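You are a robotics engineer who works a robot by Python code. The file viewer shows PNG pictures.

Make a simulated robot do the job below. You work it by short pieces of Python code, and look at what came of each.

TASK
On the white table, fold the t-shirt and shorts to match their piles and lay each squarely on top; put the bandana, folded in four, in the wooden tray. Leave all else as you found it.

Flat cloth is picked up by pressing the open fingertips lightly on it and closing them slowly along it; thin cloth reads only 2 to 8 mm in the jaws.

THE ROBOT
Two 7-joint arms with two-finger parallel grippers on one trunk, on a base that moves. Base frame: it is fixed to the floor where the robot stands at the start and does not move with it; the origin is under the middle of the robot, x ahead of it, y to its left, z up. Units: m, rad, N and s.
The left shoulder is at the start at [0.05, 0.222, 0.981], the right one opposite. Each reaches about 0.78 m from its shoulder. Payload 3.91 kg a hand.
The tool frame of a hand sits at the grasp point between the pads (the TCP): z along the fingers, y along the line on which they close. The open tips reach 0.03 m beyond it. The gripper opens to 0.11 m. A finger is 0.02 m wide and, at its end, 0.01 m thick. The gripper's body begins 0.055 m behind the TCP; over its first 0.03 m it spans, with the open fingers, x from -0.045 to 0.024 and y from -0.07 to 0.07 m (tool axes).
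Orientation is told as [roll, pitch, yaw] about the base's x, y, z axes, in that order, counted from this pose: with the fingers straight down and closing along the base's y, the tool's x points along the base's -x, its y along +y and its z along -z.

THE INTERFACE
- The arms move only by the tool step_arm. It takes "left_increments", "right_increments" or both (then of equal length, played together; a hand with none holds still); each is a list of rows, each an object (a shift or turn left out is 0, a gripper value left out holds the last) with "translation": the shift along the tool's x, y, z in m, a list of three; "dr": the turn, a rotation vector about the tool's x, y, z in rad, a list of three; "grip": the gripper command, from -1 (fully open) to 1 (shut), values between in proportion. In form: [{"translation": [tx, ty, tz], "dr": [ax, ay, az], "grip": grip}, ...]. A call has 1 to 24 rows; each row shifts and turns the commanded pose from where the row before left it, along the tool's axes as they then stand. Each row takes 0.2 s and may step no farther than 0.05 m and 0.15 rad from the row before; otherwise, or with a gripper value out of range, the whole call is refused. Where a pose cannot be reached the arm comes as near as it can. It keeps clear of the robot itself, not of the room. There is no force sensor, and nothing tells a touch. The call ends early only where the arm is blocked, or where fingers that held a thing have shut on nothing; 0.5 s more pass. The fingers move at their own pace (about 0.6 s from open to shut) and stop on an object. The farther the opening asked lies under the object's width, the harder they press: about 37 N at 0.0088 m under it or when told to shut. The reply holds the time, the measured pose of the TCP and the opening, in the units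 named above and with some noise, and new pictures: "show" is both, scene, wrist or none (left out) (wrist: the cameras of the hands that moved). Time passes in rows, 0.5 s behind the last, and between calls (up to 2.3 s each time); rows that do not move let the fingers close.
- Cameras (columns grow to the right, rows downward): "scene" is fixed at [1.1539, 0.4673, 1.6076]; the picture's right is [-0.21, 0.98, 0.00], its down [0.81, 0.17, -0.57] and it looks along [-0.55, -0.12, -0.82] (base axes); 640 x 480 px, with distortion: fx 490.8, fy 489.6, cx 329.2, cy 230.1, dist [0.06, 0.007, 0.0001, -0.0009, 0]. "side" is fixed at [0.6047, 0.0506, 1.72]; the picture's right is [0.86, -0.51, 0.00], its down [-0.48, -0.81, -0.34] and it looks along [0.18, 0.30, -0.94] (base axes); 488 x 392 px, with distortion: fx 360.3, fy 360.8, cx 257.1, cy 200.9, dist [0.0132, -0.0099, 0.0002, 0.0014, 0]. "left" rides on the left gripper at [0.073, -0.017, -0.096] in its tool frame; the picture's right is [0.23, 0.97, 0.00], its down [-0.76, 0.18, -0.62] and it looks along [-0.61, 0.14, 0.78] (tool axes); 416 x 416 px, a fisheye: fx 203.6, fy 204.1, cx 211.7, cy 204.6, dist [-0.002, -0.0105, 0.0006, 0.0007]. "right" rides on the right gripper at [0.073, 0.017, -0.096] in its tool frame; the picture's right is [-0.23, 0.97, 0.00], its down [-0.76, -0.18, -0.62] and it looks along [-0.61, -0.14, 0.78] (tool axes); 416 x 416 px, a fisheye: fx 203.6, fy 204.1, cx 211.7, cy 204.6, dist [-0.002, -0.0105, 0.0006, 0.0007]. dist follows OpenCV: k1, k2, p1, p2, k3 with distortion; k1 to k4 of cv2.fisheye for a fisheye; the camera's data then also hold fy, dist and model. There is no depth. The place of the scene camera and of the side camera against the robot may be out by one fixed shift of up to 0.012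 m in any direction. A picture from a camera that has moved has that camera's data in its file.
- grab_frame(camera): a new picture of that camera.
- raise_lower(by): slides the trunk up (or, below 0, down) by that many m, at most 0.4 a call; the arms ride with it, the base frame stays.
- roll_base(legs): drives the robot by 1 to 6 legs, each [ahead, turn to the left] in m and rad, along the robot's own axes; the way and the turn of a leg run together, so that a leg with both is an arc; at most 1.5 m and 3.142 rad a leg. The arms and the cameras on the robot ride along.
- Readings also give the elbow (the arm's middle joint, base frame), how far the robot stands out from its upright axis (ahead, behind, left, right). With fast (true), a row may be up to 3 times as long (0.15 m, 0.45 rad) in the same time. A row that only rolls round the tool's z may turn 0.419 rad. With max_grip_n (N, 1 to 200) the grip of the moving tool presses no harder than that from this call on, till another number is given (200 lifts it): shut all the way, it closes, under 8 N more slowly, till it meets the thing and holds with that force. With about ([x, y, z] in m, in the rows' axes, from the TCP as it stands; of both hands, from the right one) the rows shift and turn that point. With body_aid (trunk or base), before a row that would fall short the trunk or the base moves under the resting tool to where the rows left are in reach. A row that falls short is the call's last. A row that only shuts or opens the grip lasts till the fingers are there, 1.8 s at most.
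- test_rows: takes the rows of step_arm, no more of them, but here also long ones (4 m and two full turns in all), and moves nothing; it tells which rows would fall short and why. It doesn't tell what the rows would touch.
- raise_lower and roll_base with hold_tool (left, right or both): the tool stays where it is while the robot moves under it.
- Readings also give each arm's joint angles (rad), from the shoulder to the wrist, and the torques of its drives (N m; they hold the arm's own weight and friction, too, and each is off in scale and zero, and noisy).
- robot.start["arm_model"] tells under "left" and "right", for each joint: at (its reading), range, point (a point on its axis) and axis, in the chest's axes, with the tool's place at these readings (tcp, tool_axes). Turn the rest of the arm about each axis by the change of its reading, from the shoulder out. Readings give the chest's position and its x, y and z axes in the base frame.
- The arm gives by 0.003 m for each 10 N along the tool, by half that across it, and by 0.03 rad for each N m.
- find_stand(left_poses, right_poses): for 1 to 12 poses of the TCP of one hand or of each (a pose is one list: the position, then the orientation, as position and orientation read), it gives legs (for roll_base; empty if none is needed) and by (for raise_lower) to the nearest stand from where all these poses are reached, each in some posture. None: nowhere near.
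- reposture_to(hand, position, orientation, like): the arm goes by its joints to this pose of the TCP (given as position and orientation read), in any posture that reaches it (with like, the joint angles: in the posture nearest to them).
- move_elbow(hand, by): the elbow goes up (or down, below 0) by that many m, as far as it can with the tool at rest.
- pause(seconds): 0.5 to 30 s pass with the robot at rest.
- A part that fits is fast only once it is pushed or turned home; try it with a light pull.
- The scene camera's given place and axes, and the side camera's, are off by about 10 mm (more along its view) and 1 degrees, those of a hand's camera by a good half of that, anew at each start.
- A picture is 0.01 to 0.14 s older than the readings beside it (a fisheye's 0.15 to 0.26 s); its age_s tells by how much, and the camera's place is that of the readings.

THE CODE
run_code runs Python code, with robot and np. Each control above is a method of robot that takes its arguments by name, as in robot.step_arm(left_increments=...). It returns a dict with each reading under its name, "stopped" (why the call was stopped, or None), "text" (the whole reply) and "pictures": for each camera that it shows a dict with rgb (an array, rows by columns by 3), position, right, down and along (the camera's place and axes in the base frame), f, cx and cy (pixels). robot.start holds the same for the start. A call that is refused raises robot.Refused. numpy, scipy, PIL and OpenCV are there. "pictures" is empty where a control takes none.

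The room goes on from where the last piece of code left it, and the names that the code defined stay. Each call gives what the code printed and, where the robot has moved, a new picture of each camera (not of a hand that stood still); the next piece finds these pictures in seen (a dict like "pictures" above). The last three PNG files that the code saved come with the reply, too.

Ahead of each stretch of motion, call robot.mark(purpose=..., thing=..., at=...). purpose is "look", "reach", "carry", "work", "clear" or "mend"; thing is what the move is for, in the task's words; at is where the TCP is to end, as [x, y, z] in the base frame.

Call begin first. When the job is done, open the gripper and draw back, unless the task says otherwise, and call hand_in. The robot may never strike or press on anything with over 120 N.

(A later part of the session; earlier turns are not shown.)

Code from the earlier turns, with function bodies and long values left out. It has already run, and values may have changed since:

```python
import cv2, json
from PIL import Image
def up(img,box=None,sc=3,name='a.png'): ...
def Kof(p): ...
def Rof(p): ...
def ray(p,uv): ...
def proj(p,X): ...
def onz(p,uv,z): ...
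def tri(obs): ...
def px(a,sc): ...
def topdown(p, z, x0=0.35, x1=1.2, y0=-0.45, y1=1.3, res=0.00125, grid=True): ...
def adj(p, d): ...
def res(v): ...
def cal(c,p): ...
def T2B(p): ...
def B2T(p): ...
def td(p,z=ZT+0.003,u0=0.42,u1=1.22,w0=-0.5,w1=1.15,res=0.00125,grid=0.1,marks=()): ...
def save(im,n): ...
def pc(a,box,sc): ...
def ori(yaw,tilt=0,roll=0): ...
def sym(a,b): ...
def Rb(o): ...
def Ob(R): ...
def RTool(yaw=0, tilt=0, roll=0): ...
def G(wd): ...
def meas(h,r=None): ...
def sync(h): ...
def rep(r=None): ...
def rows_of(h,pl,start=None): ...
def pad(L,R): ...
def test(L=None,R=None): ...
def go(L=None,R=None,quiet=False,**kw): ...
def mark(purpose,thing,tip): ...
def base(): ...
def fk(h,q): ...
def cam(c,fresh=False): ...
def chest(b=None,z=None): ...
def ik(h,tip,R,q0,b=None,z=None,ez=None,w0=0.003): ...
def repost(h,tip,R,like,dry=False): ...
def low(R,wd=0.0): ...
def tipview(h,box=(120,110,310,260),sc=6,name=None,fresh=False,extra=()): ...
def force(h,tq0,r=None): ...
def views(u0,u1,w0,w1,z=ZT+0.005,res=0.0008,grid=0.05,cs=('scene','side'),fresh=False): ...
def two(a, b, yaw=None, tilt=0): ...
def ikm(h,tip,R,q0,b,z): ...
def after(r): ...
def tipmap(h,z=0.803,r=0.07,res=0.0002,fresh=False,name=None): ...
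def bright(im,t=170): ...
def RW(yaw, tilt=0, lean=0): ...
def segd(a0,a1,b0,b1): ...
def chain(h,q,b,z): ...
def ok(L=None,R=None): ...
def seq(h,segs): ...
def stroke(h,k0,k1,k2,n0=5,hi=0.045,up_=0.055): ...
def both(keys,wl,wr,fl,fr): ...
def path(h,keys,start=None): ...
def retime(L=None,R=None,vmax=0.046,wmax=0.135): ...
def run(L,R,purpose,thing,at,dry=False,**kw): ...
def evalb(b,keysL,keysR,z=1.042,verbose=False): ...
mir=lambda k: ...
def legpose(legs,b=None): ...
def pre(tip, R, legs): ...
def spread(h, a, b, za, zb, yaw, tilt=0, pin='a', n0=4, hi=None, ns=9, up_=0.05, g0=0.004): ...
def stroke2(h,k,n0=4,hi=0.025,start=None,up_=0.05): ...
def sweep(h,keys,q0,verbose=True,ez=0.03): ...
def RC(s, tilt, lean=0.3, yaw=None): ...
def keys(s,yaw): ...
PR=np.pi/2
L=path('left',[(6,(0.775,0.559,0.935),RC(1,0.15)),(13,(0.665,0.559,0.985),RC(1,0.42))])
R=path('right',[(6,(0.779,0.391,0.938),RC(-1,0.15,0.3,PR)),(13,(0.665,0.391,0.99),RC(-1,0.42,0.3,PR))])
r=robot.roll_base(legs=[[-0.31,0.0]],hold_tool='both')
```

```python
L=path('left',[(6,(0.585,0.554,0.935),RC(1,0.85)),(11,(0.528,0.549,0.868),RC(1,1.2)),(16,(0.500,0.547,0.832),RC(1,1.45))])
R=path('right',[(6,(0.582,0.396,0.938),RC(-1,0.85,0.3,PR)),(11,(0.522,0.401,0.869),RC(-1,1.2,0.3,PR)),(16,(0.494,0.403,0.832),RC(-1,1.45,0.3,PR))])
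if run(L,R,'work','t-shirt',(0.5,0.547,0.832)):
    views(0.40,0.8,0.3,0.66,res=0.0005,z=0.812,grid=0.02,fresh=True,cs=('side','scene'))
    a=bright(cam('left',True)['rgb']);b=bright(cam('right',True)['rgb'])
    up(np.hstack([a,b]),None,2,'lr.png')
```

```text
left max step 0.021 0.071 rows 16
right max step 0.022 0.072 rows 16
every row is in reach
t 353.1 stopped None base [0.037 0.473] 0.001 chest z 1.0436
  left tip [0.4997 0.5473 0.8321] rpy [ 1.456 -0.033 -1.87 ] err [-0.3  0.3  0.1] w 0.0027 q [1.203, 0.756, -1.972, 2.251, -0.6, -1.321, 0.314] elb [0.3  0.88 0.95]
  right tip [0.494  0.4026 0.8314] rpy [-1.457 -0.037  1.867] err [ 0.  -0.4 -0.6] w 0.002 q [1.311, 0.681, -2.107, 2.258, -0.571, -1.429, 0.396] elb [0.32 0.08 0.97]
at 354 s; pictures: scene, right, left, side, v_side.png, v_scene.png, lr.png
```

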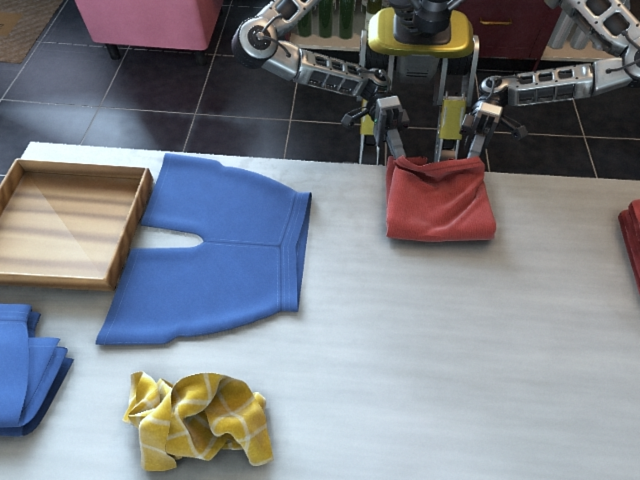

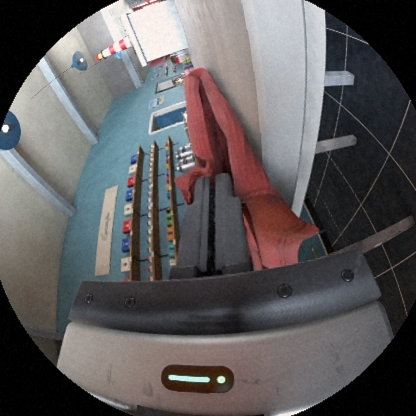

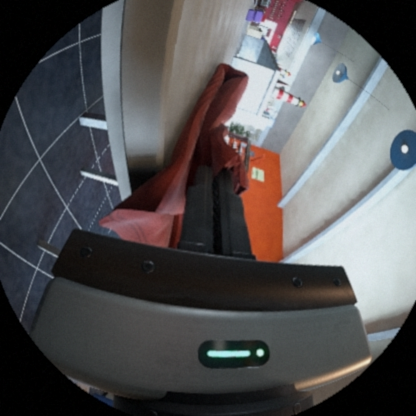

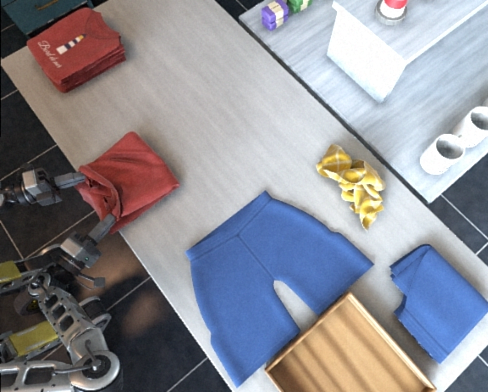

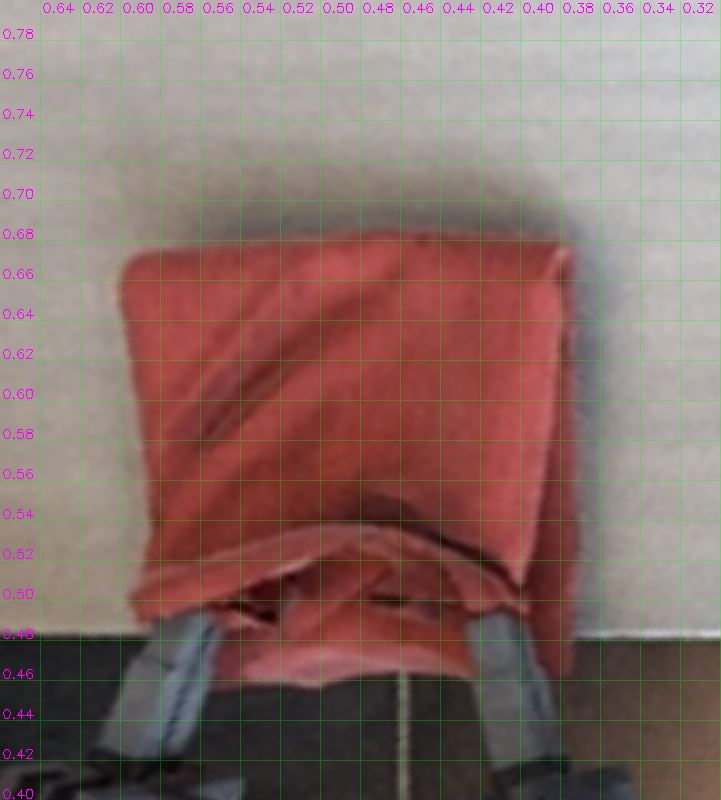

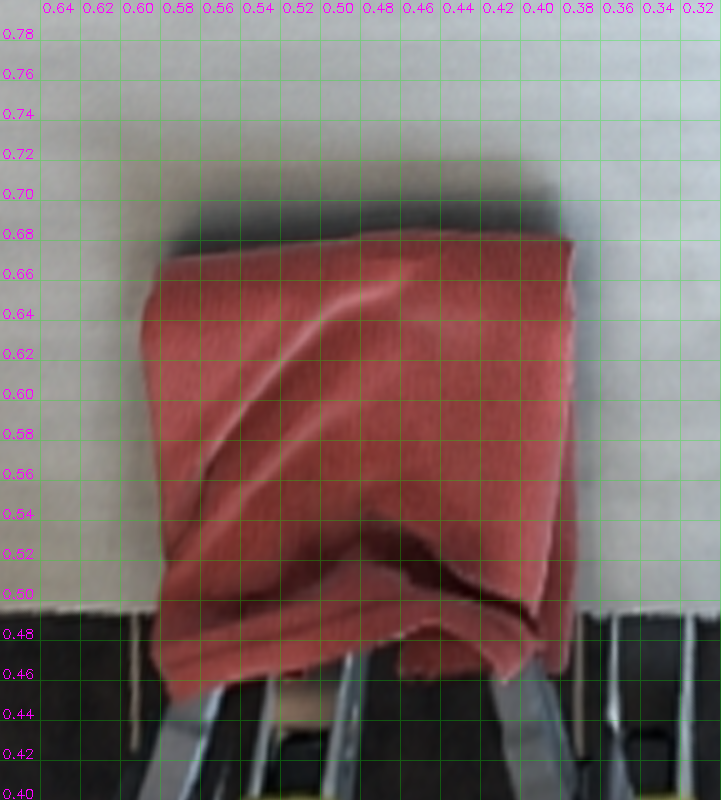

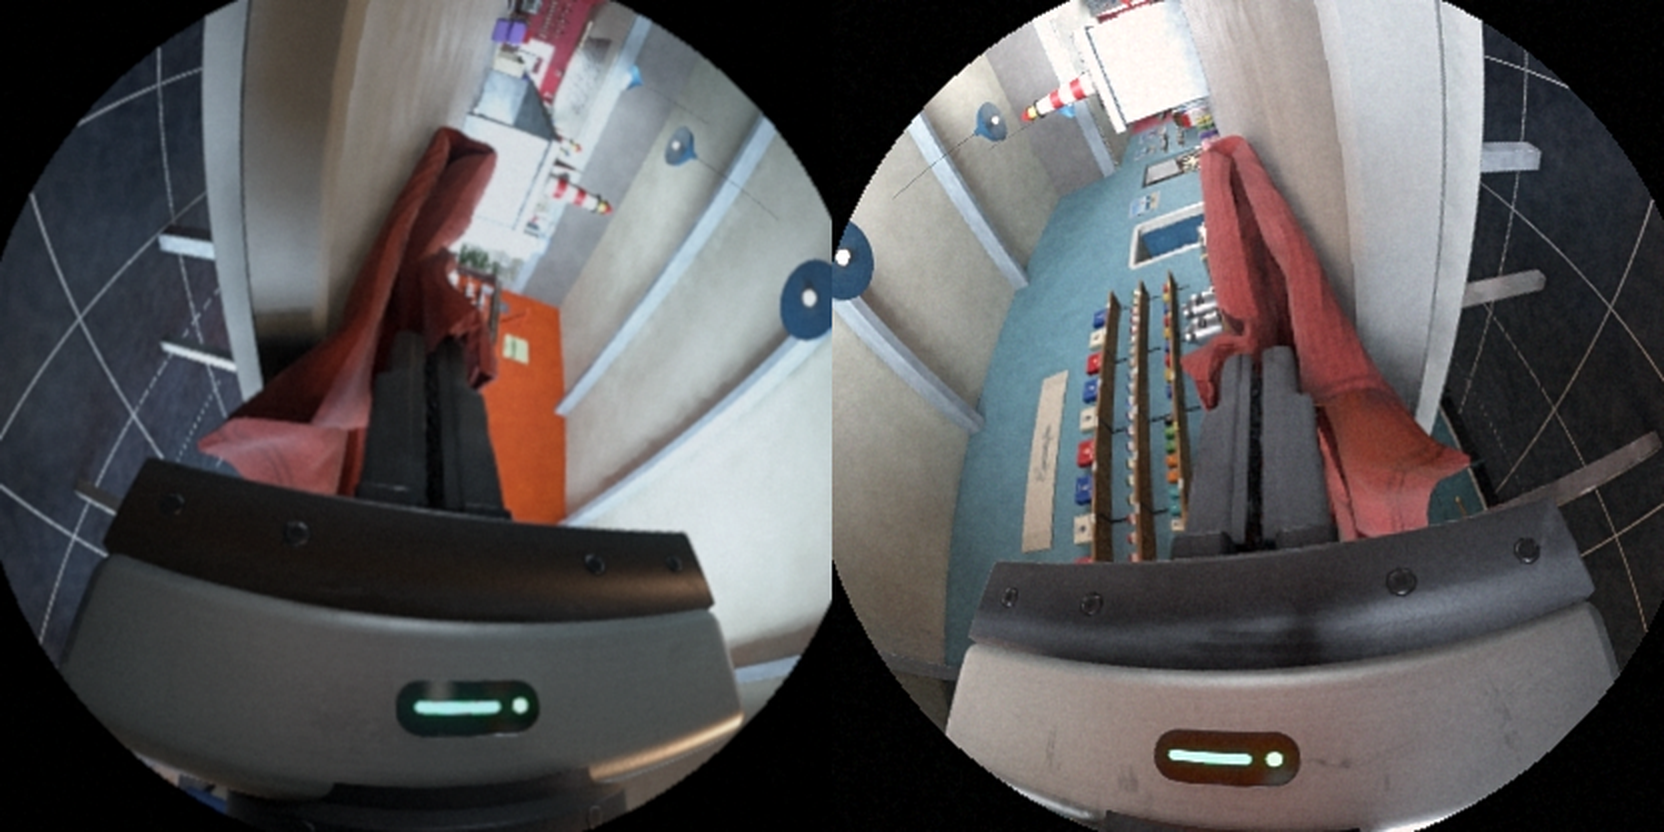

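```python
L=seq('left',[[(3,(0.498,0.545,0.826))],[(2,(0.498,0.545,0.829),None,0.014)],[(5,(0.445,0.555,0.835),RC(1,1.4),0.02)]])
R=seq('right',[[(3,(0.492,0.392,0.826))],[(2,(0.492,0.392,0.829),None,0.014)],[(5,(0.442,0.387,0.835),RC(-1,1.4,0.3,PR),0.02)]])
def look2(sc=2):
    a=bright(cam('left',True)['rgb']);b=bright(cam('right',True)['rgb']); up(np.hstack([a,b]),None,sc,'lr.png')
if run(L,R,'work','t-shirt',(0.445,0.555,0.835)):
    views(0.40,0.74,0.32,0.64,res=0.0004,z=0.812,grid=0.02,fresh=True,cs=('side','scene')); look2()
```

```text
left max step 0.011 0.01 rows 10
right max step 0.01 0.01 rows 10
every row is in reach
t 358.8 stopped None base [0.037 0.473] 0.001 chest z 1.0431
  left tip [0.4449 0.5557 0.8349] rpy [ 1.41  -0.049 -1.87 ] err [-0.1  0.7 -0.1] w 0.0185 q [1.157, 0.805, -2.025, 2.431, -0.641, -1.445, 0.255] elb [0.28 0.9  0.95]
  right tip [0.4423 0.3867 0.8343] rpy [-1.408 -0.049  1.867] err [ 0.3 -0.3 -0.7] w 0.0202 q [1.281, 0.749, -2.164, 2.44, -0.614, -1.532, 0.342] elb [0.31 0.06 0.97]
at 359 s; pictures: scene, right, left, side, v_side.png, v_scene.png, lr.png
```

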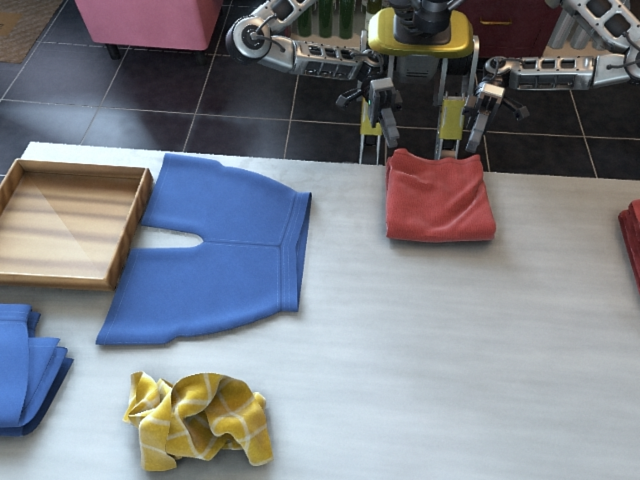

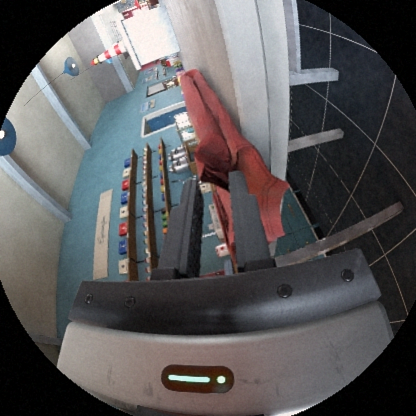

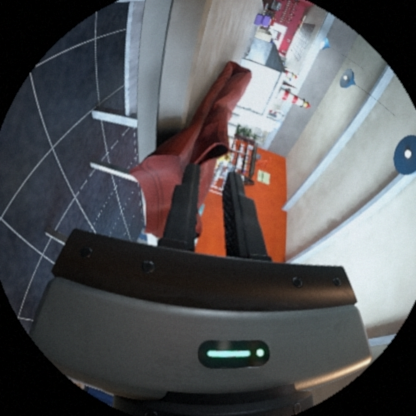

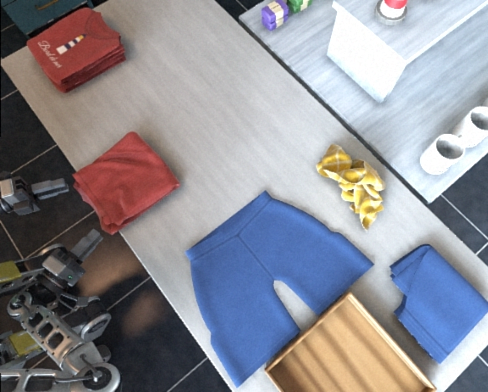

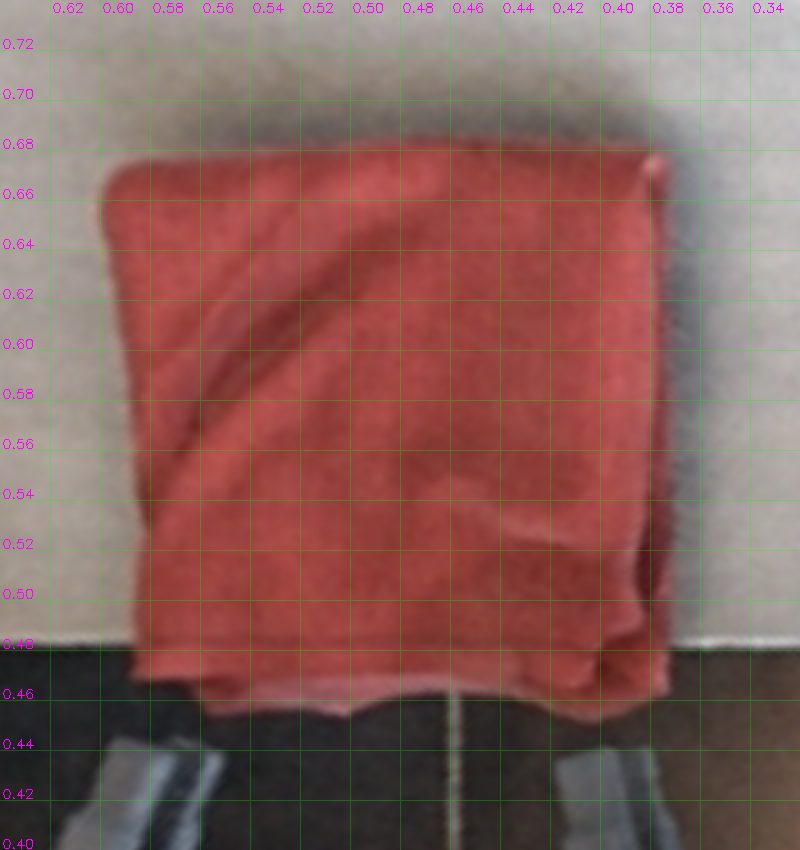

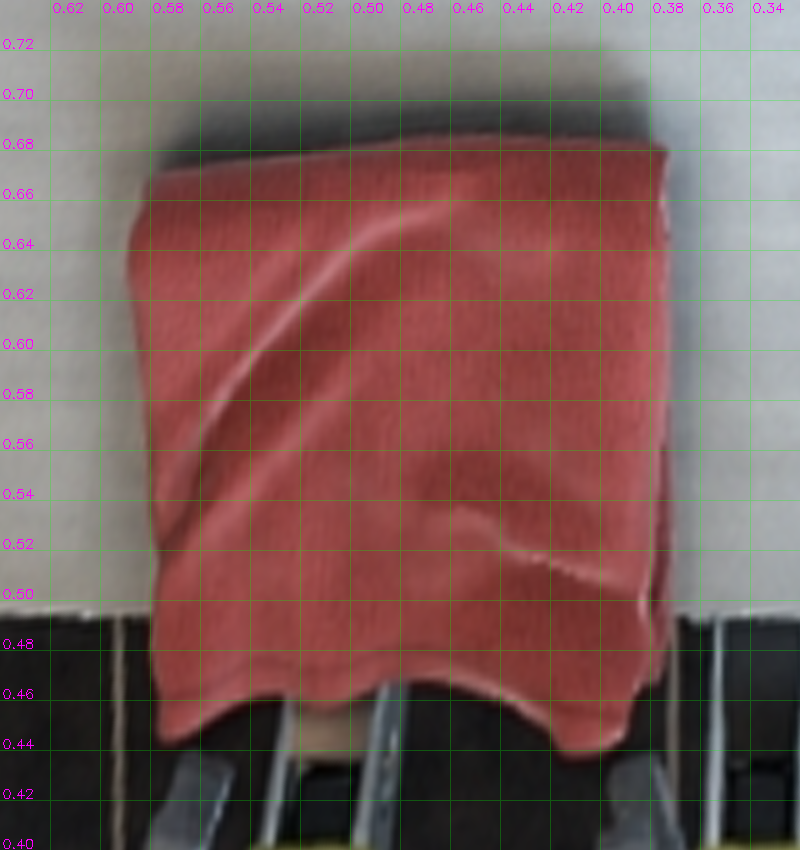

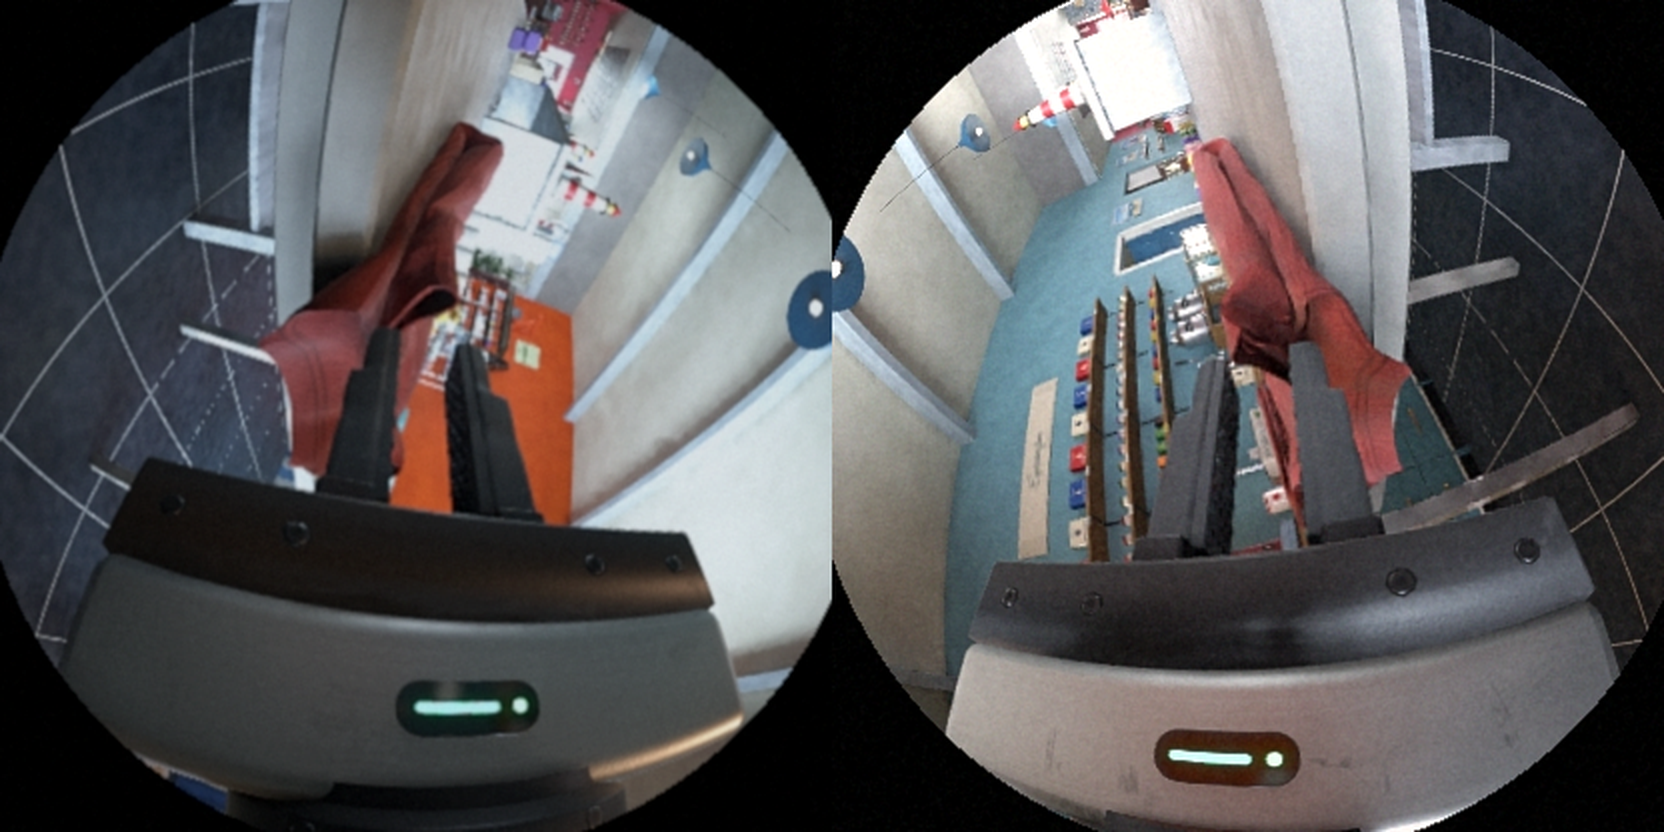

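```python
def draw(c,polys,box,sc,name,fresh=True):
    p=cam(c,fresh); im=np.array(Image.fromarray(bright(p['rgb'])).crop(box).resize((int((box[2]-box[0])*sc),int((box[3]-box[1])*sc)),Image.LANCZOS))
    for P,col in polys:
        P=np.array(P,float); 
        if len(P)>1: P=np.vstack([np.linspace(P[i],P[i+1],30) for i in range(len(P)-1)])
        uv=(proj(p,T2B(P))-np.array(box[:2])+.5)*sc-.5
        if len(P)==1: cv2.circle(im,tuple(int(x) for x in uv[0]),4,col,1)
        else: cv2.polylines(im,[uv.astype(np.int32)],False,col,1)
    save(im,name); return p
ed=[([(0.482,0.2,0.7995),(0.482,0.75,0.7995)],(0,255,0)),([(0.482,0.2,0.77),(0.482,0.75,0.77)],(0,255,255))]
pl_=draw('left',ed,(70,30,290,260),4.5,'l.png'); pr_=draw('right',ed,(140,30,360,260),4.5,'r.png')
print(B2T(pl_['position']),B2T(pr_['position']))
```

```text
[0.34347035 0.66288709 0.83398098] [0.34730563 0.2779146  0.83180313]
at 359 s; pictures: l.png, r.png
```

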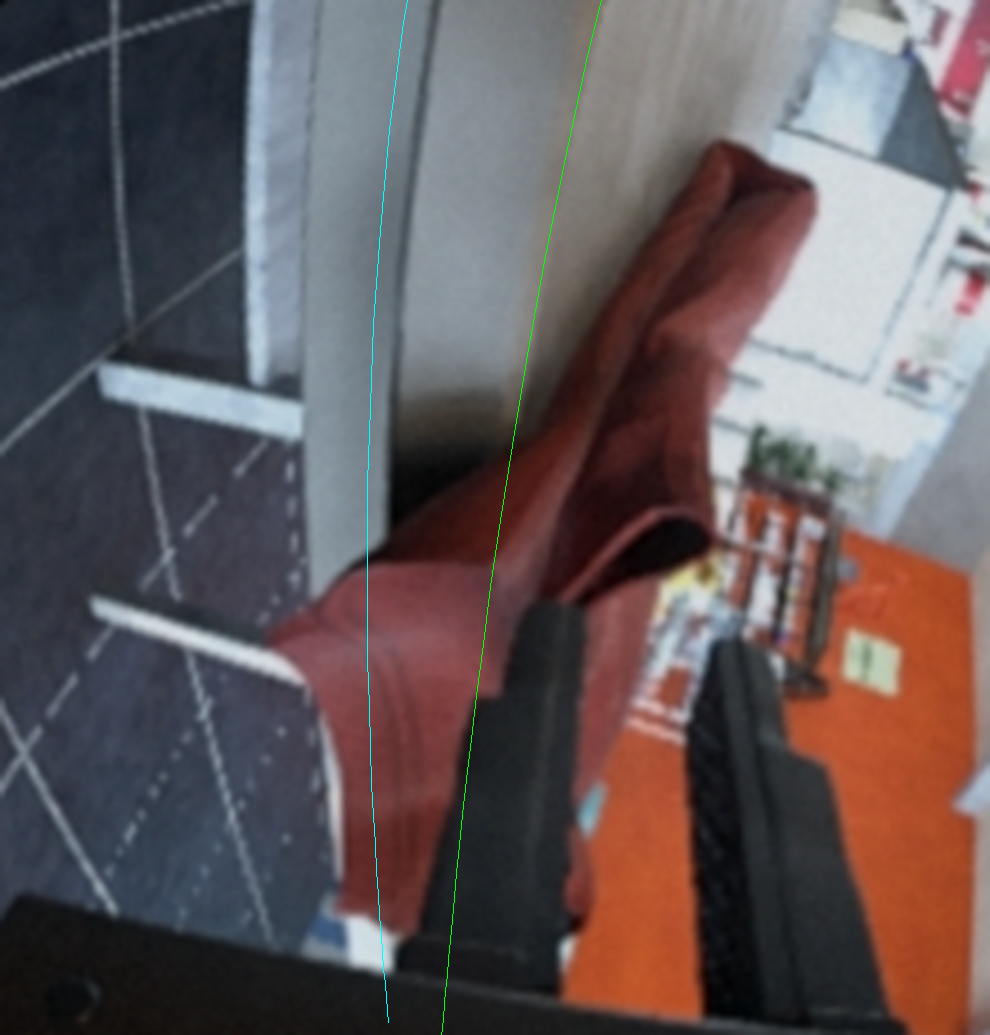

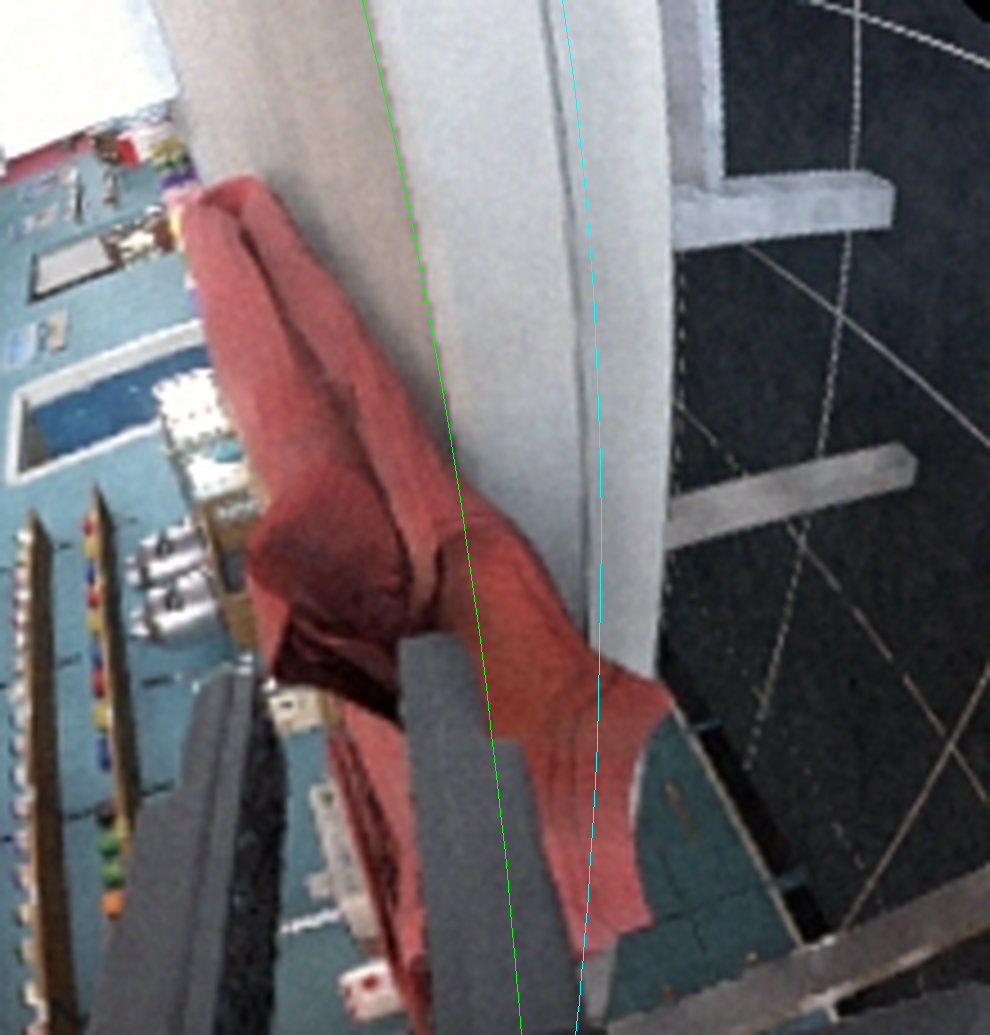

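```python
bl=(70,30);br=(140,30)
def T2(a,b): 
    X,e=tri([(pl_,pc(a,bl,4.5)),(pr_,pc(b,br,4.5))]); return B2T(X).round(4),round(e,4)
print('left collar tip',T2((268,643),(652,920)))
print('right collar tip',T2((340,912),(674,700)))
def onw(p,uv,w):
    o=B2T(p['position']); d=B2T(p['position']+ray(p,uv)[0])-o; return (o+d*(w-o[1])/d[1]).round(4)
for nm,p,b,uv,ws in [('L shoulder corner',pl_,bl,(365,562),(0.555,0.565,0.572)),('L neck base',pl_,bl,(318,600),(0.535,0.543)),('L hem top',pl_,bl,(712,535),(0.565,0.575)),('L hem low',pl_,bl,(570,600),(0.54,0.555)),
   ('R corner',pr_,br,(465,510),(0.372,0.378)),('R sh2',pr_,br,(515,522),(0.378,0.385)),('R neck',pr_,br,(595,655),(0.405,0.412)),('R hem top',pr_,br,(275,678),(0.395,0.41)),('R hem',pr_,br,(250,560),(0.385,0.39))]:
    print(nm,[onw(p,pc(uv,b,4.5),w).tolist() for w in ws])
```

```text
left collar tip (array([0.445 , 0.5278, 0.7653]), np.float64(0.0))
right collar tip (array([0.4427, 0.4171, 0.7736]), np.float64(0.0016))
L shoulder corner [[0.4469, 0.555, 0.7858], [0.4373, 0.565, 0.7903], [0.4306, 0.572, 0.7934]]
L neck base [[0.453, 0.535, 0.7729], [0.4461, 0.543, 0.7767]]
L hem top [[0.4683, 0.565, 0.8398], [0.4556, 0.575, 0.8392]]
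L hem low [[0.4676, 0.54, 0.8188], [0.4525, 0.555, 0.8206]]
R corner [[0.4579, 0.372, 0.8047], [0.465, 0.378, 0.803]]
R sh2 [[0.4585, 0.378, 0.7964], [0.4663, 0.385, 0.7939]]
R neck [[0.4483, 0.405, 0.7865], [0.4539, 0.412, 0.784]]
R hem top [[0.457, 0.395, 0.8427], [0.4711, 0.41, 0.844]]
R hem [[0.4778, 0.385, 0.8408], [0.4839, 0.39, 0.8412]]
at 359 s; pictures: none, as the robot has not moved
```

```python
def hz(s,u,w,zface,g,tilt=1.52):
    # pose from the place of the lower finger's pad end
    R=RC(s,tilt,0.3,-s*np.pi/2); y=R[:,1]*np.sign(R[2,1])
    return np.array([u,w,zface])+y*g/2,R,g
def plan(s,w):
    h='left' if s>0 else 'right'
    return path(h,[(3,)+hz(s,0.428,w+s*0.012,0.805,0.05,1.42),(7,)+hz(s,0.430,w+s*0.012,0.768,0.09,1.45),(12,)+hz(s,0.471,w,0.768,0.095,1.5),(19,)+hz(s,0.474,w,0.815,0.046,1.5),(22,)+hz(s,0.490,w-s*0.003,0.8155,0.044,1.5)])
L=plan(1,0.553);R=plan(-1,0.396)
for k in L: 
    y=k[1][:,1]*np.sign(k[1][2,1]); print((k[0]-y*k[2]/2).round(3),(k[0]+y*k[2]/2).round(3))
run(L,R,'reach','t-shirt',(0.49,0.55,0.82),dry=True)
```

```text
[0.438 0.559 0.819] [0.442 0.559 0.848]
[0.431 0.563 0.812] [0.438 0.563 0.852]
[0.428 0.565 0.805] [0.436 0.565 0.854]
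[0.428 0.565 0.796] [0.436 0.565 0.855]
[0.428 0.565 0.785] [0.438 0.565 0.855]
[0.429 0.565 0.775] [0.439 0.565 0.855]
[0.43  0.565 0.768] [0.441 0.565 0.857]
[0.435 0.564 0.768] [0.445 0.564 0.858]
[0.445 0.561 0.767] [0.455 0.561 0.859]
[0.457 0.557 0.767] [0.465 0.557 0.86 ]
[0.467 0.554 0.768] [0.474 0.554 0.861]
[0.471 0.553 0.768] [0.478 0.553 0.863]
[0.472 0.553 0.773] [0.478 0.553 0.861]
[0.472 0.553 0.78 ] [0.478 0.553 0.861]
[0.472 0.553 0.788] [0.478 0.553 0.862]
[0.473 0.553 0.796] [0.477 0.553 0.863]
[0.473 0.553 0.804] [0.477 0.553 0.864]
[0.473 0.553 0.81 ] [0.477 0.553 0.863]
[0.474 0.553 0.815] [0.477 0.553 0.861]
[0.478 0.552 0.815] [0.481 0.552 0.86 ]
[0.484 0.551 0.815] [0.487 0.551 0.86 ]
[0.49  0.55  0.816] [0.493 0.55  0.859]
left max step 0.012 0.01 rows 22
right max step 0.012 0.01 rows 22
every row is in reach
at 359 s; pictures: scene, side
```

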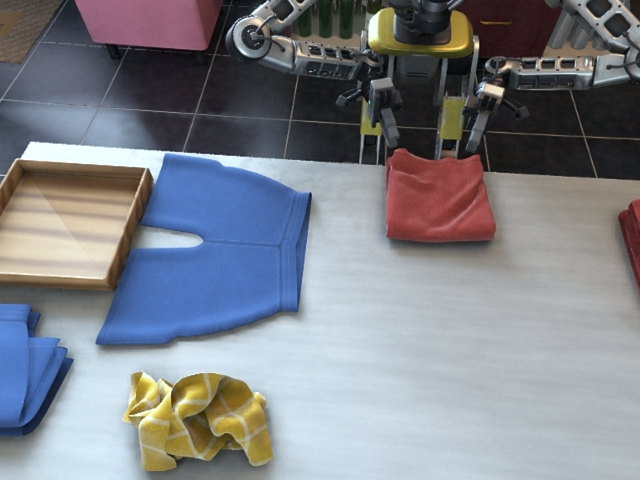

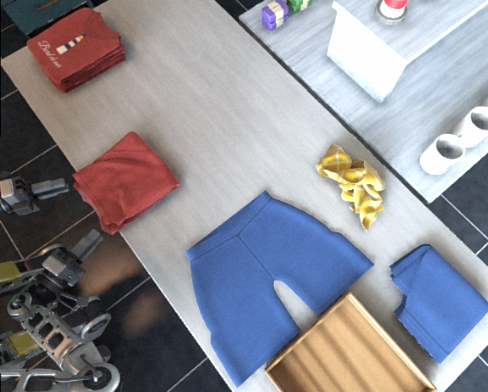

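```python
Lrest,Rrest=L[12:],R[12:]
mark('reach','t-shirt',(0.49,0.55,0.82)); go(L[:12],R[:12])
pl_=draw('left',ed[:1],(60,30,340,290),3.6,'l.png'); pr_=draw('right',ed[:1],(80,30,360,290),3.6,'r.png')
```

```text
t 361.7 stopped None base [0.037 0.473] 0.001 chest z 1.0434
  left tip [0.4735 0.5533 0.8154] rpy [ 1.499 -0.017 -1.873] err [-0.9  0.3  0.1] w 0.0934 q [1.121, 0.764, -2.032, 2.258, -0.766, -1.388, 0.333] elb [0.29 0.89 0.94]
  right tip [0.4747 0.3962 0.8155] rpy [-1.506 -0.017  1.869] err [0.4 0.2 0.1] w 0.096 q [1.22, 0.688, -2.145, 2.246, -0.73, -1.484, 0.4] elb [0.31 0.07 0.95]
at 362 s; pictures: scene, right, left, side, l.png, r.png
```

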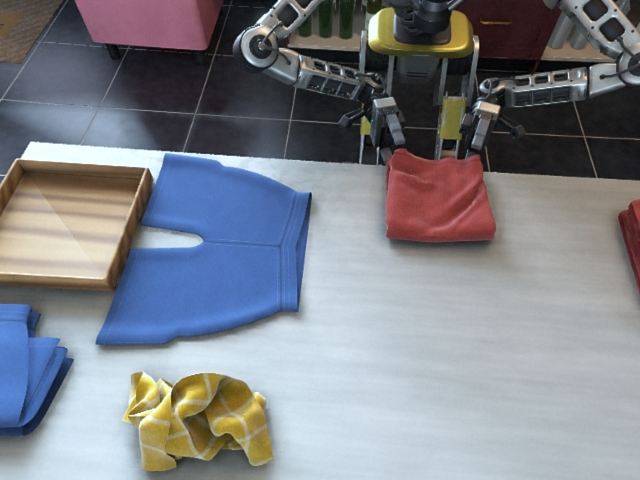

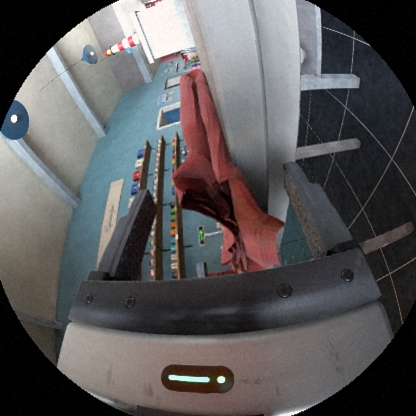

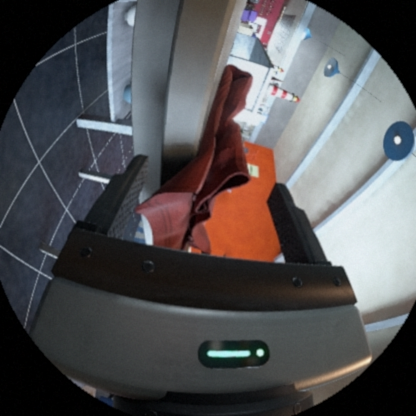

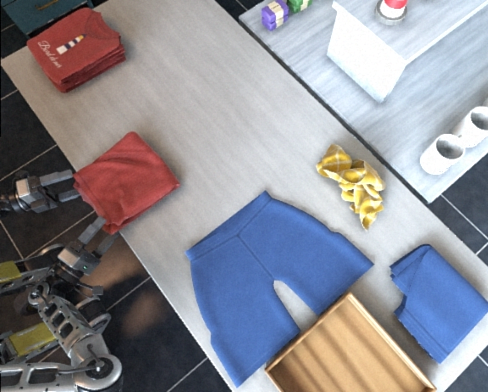

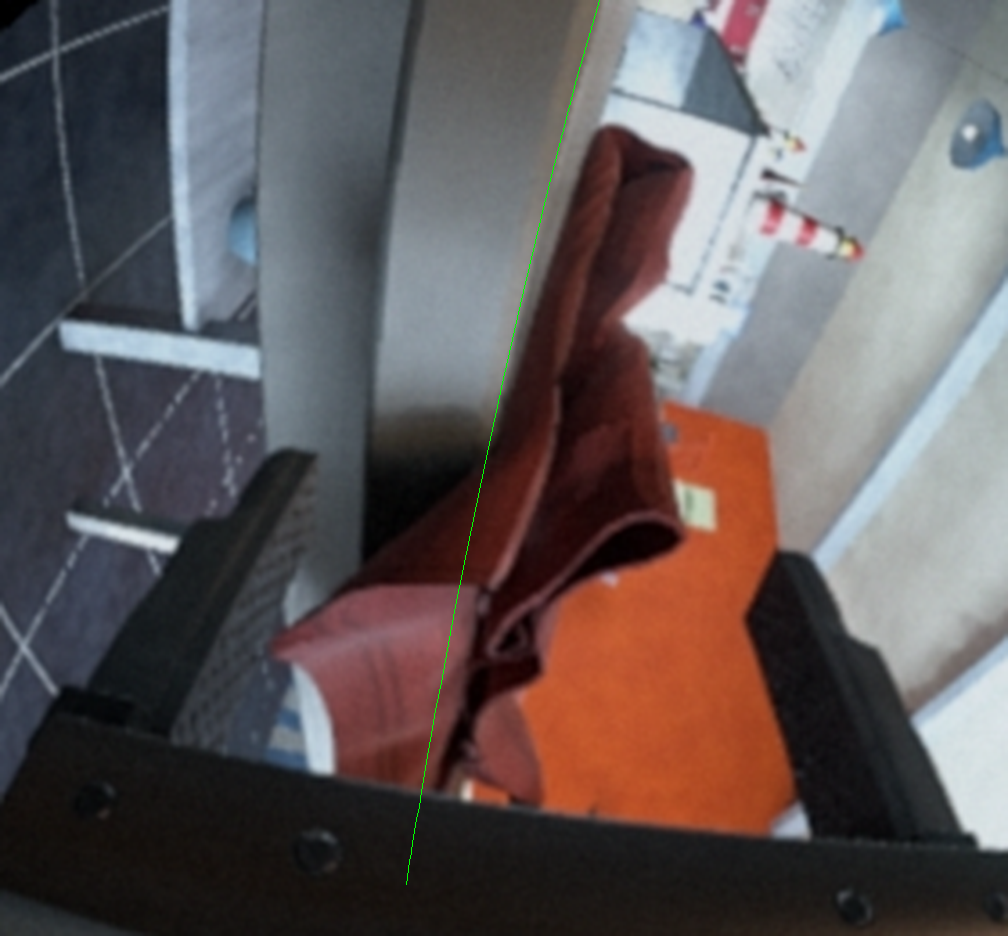

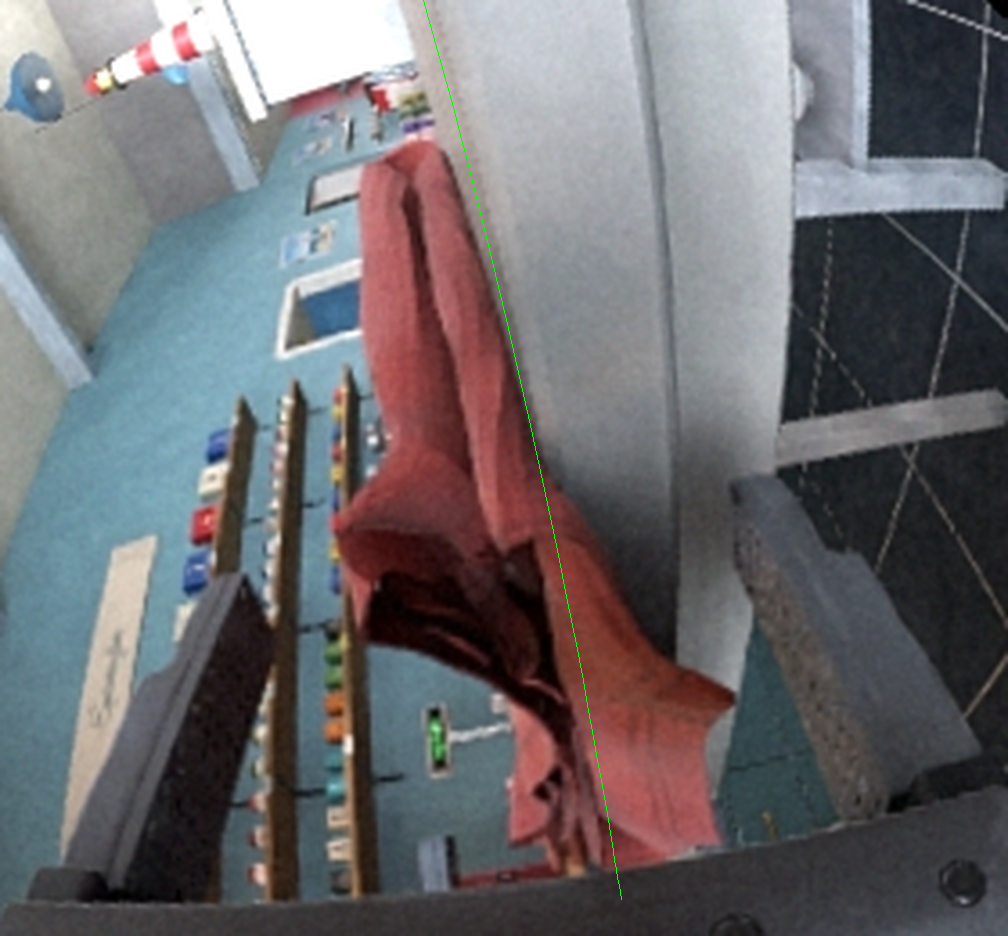

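```python
def plan2(s,w):
    h='left' if s>0 else 'right'
    return seq(h,[[(7,)+hz(s,0.473,w,0.815,0.048,1.5),(10,)+hz(s,0.491,w-s*0.003,0.8155,0.046,1.5)],[(6,)+hz(s,0.492,w-s*0.003,0.815,0.0,1.5),(8,None)]])
L=plan2(1,0.552);R=plan2(-1,0.400)
if run(L,R,'reach','t-shirt',(0.492,0.549,0.815)):
    pl_=draw('left',[],(60,30,340,290),3.6,'l.png'); pr_=draw('right',[],(80,30,360,290),3.6,'r.png')
    views(0.40,0.74,0.32,0.64,res=0.0004,z=0.812,grid=0.02,fresh=True,cs=('side',))
```

```text
left max step 0.008 0.0 rows 18
right max step 0.008 0.0 rows 18
every row is in reach
t 365.4 stopped None base [0.037 0.473] 0.001 chest z 1.0428
  left tip [0.4913 0.5494 0.815 ] rpy [ 1.503 -0.016 -1.873] err [-0.7  0.4 -0. ] w 0.0052 q [1.155, 0.738, -2.025, 2.208, -0.73, -1.358, 0.36] elb [0.29 0.88 0.94]
  right tip [0.4921 0.403  0.8153] rpy [-1.508 -0.019  1.869] err [0.1 0.  0.3] w 0.0048 q [1.237, 0.665, -2.117, 2.196, -0.689, -1.443, 0.412] elb [0.32 0.08 0.95]
at 367 s; pictures: scene, right, left, side, l.png, r.png, v_side.png
```

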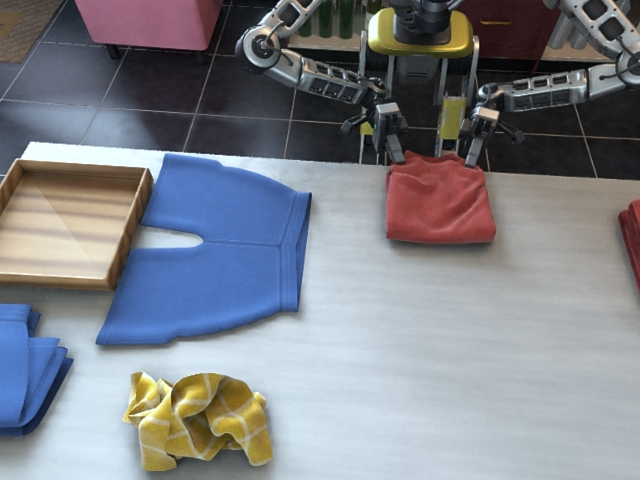

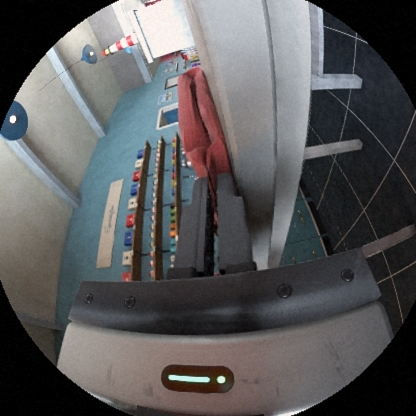

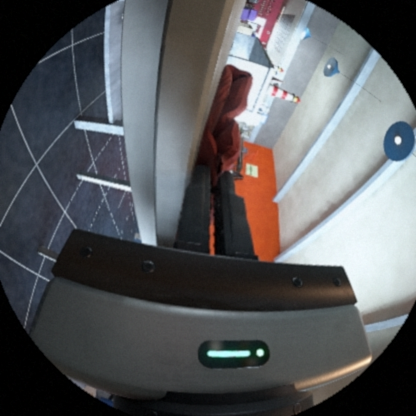

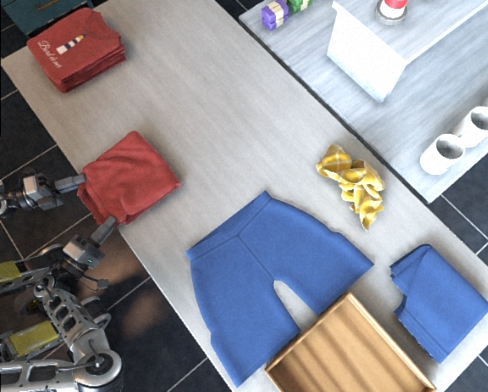

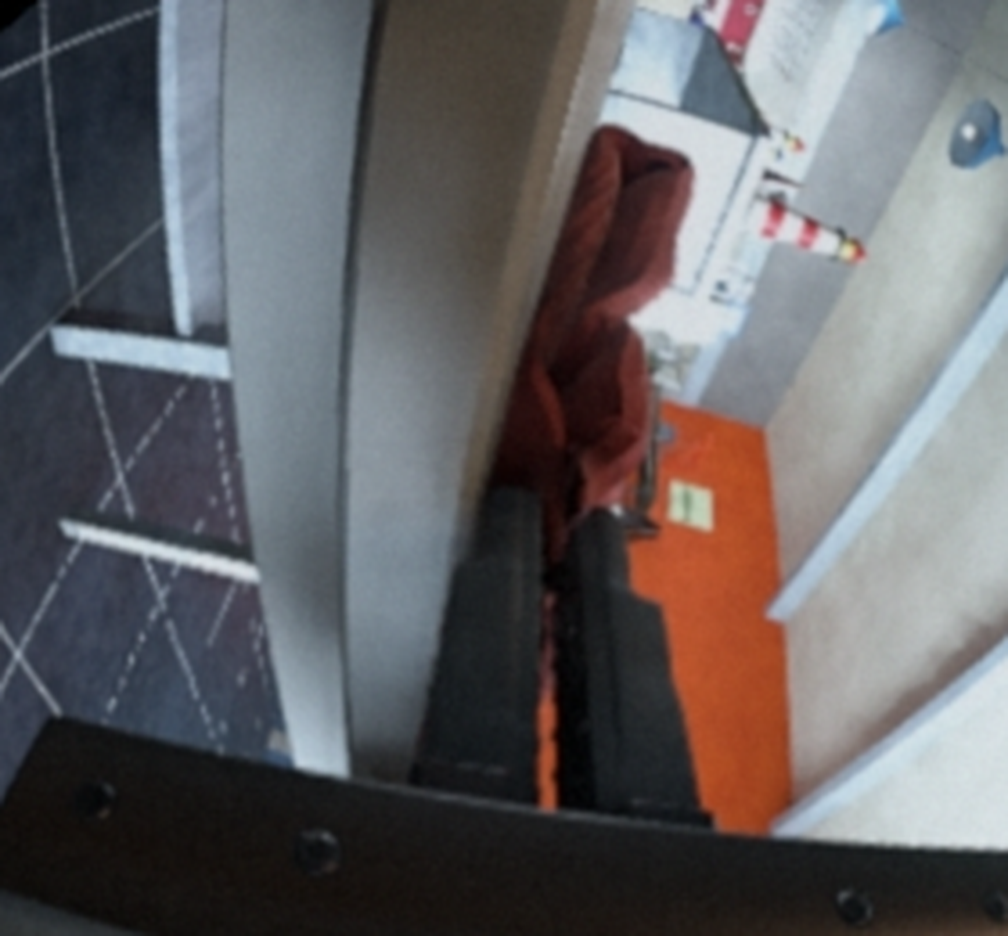

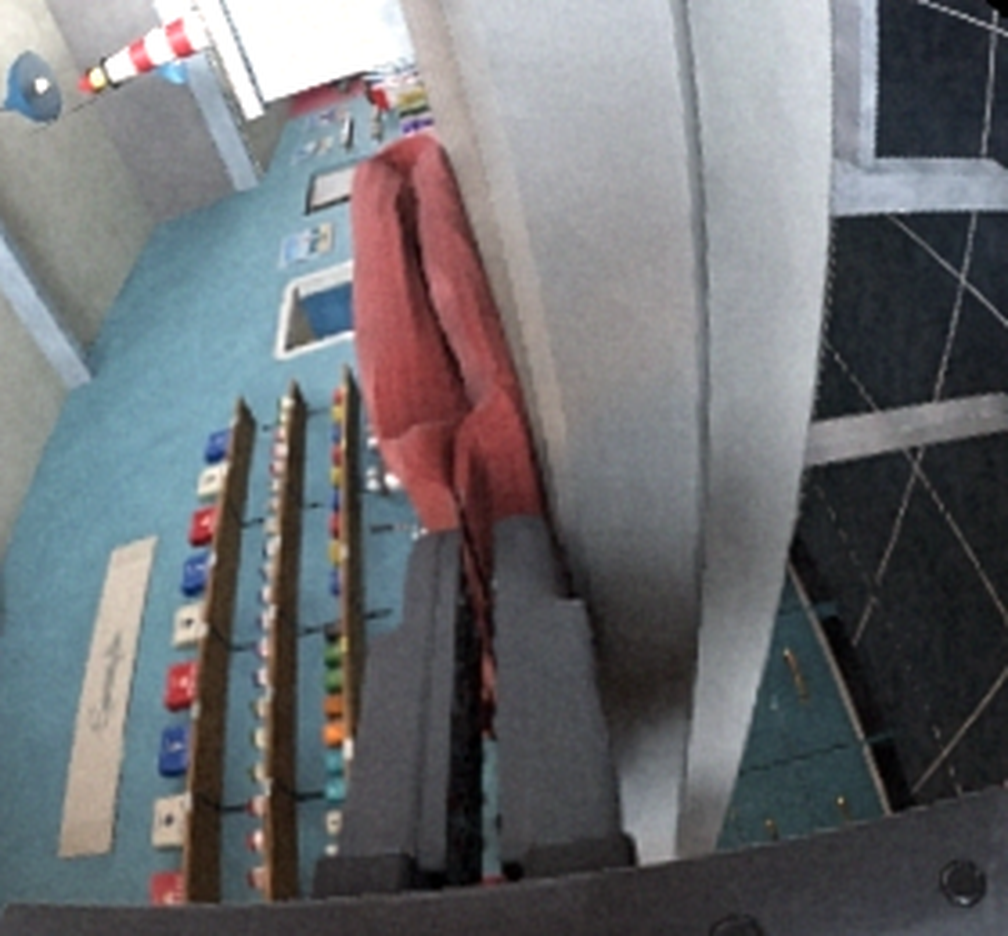

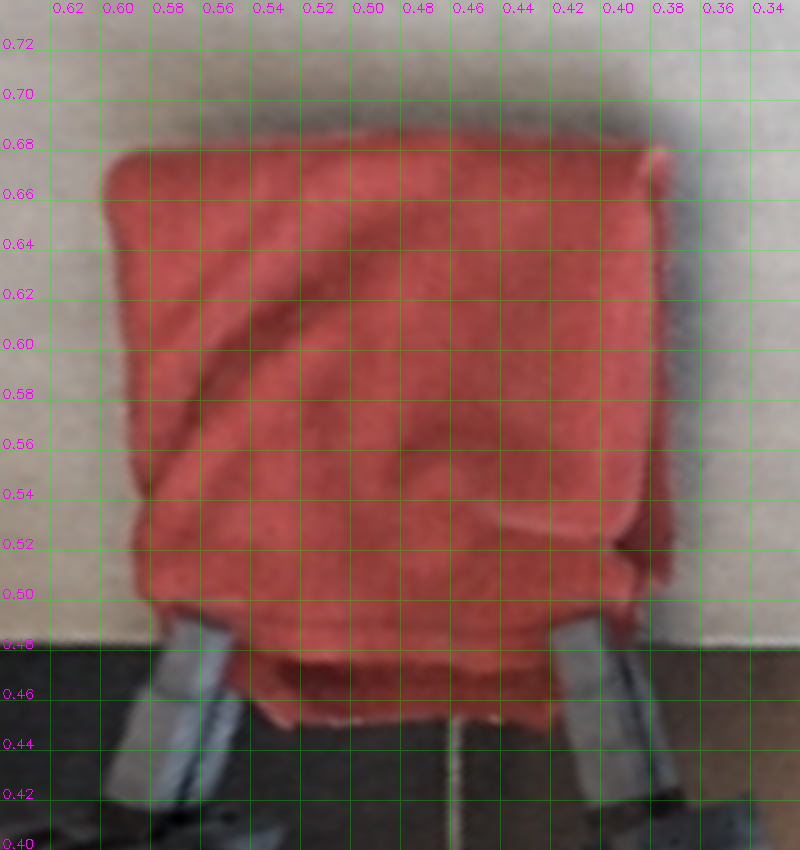

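```python
def duo(keys,wl,wr,lean=0.3):
    L=path('left',[(k[0],(k[1],wl,k[2]),RC(1,k[3],lean))+tuple(k[4:]) for k in keys])
    R=path('right',[(k[0],(k[1],wr,k[2]),RC(-1,k[3],lean,PR))+tuple(k[4:]) for k in keys]); return L,R
L,R=duo([(5,0.505,0.885,1.2),(10,0.555,0.965,0.8),(15,0.61,1.02,0.45)],0.551,0.401)
if run(L,R,'carry','t-shirt',(0.775,1.012,0.87)):
    look2(); up(cam('scene',True)['rgb'],(340,20,580,280),4,'s.png')
```

```text
left max step 0.023 0.08 rows 15
right max step 0.023 0.08 rows 15
every row is in reach
t 371.5 stopped None base [0.037 0.473] 0.001 chest z 1.0434
  left tip [0.6099 0.5513 1.0202] rpy [ 0.473 -0.265 -1.702] err [-0.1  0.3  0.2] w 0.005 q [1.913, 0.531, -1.532, 1.428, 1.669, -1.309, -0.703] elb [0.34 0.83 1.13]
  right tip [0.6102 0.4007 1.0205] rpy [-0.471 -0.27   1.706] err [ 0.2 -0.3  0.5] w 0.0048 q [1.953, 0.517, -1.592, 1.424, 1.709, -1.271, -0.693] elb [0.34 0.12 1.14]
at 373 s; pictures: scene, right, left, side, lr.png, s.png
```

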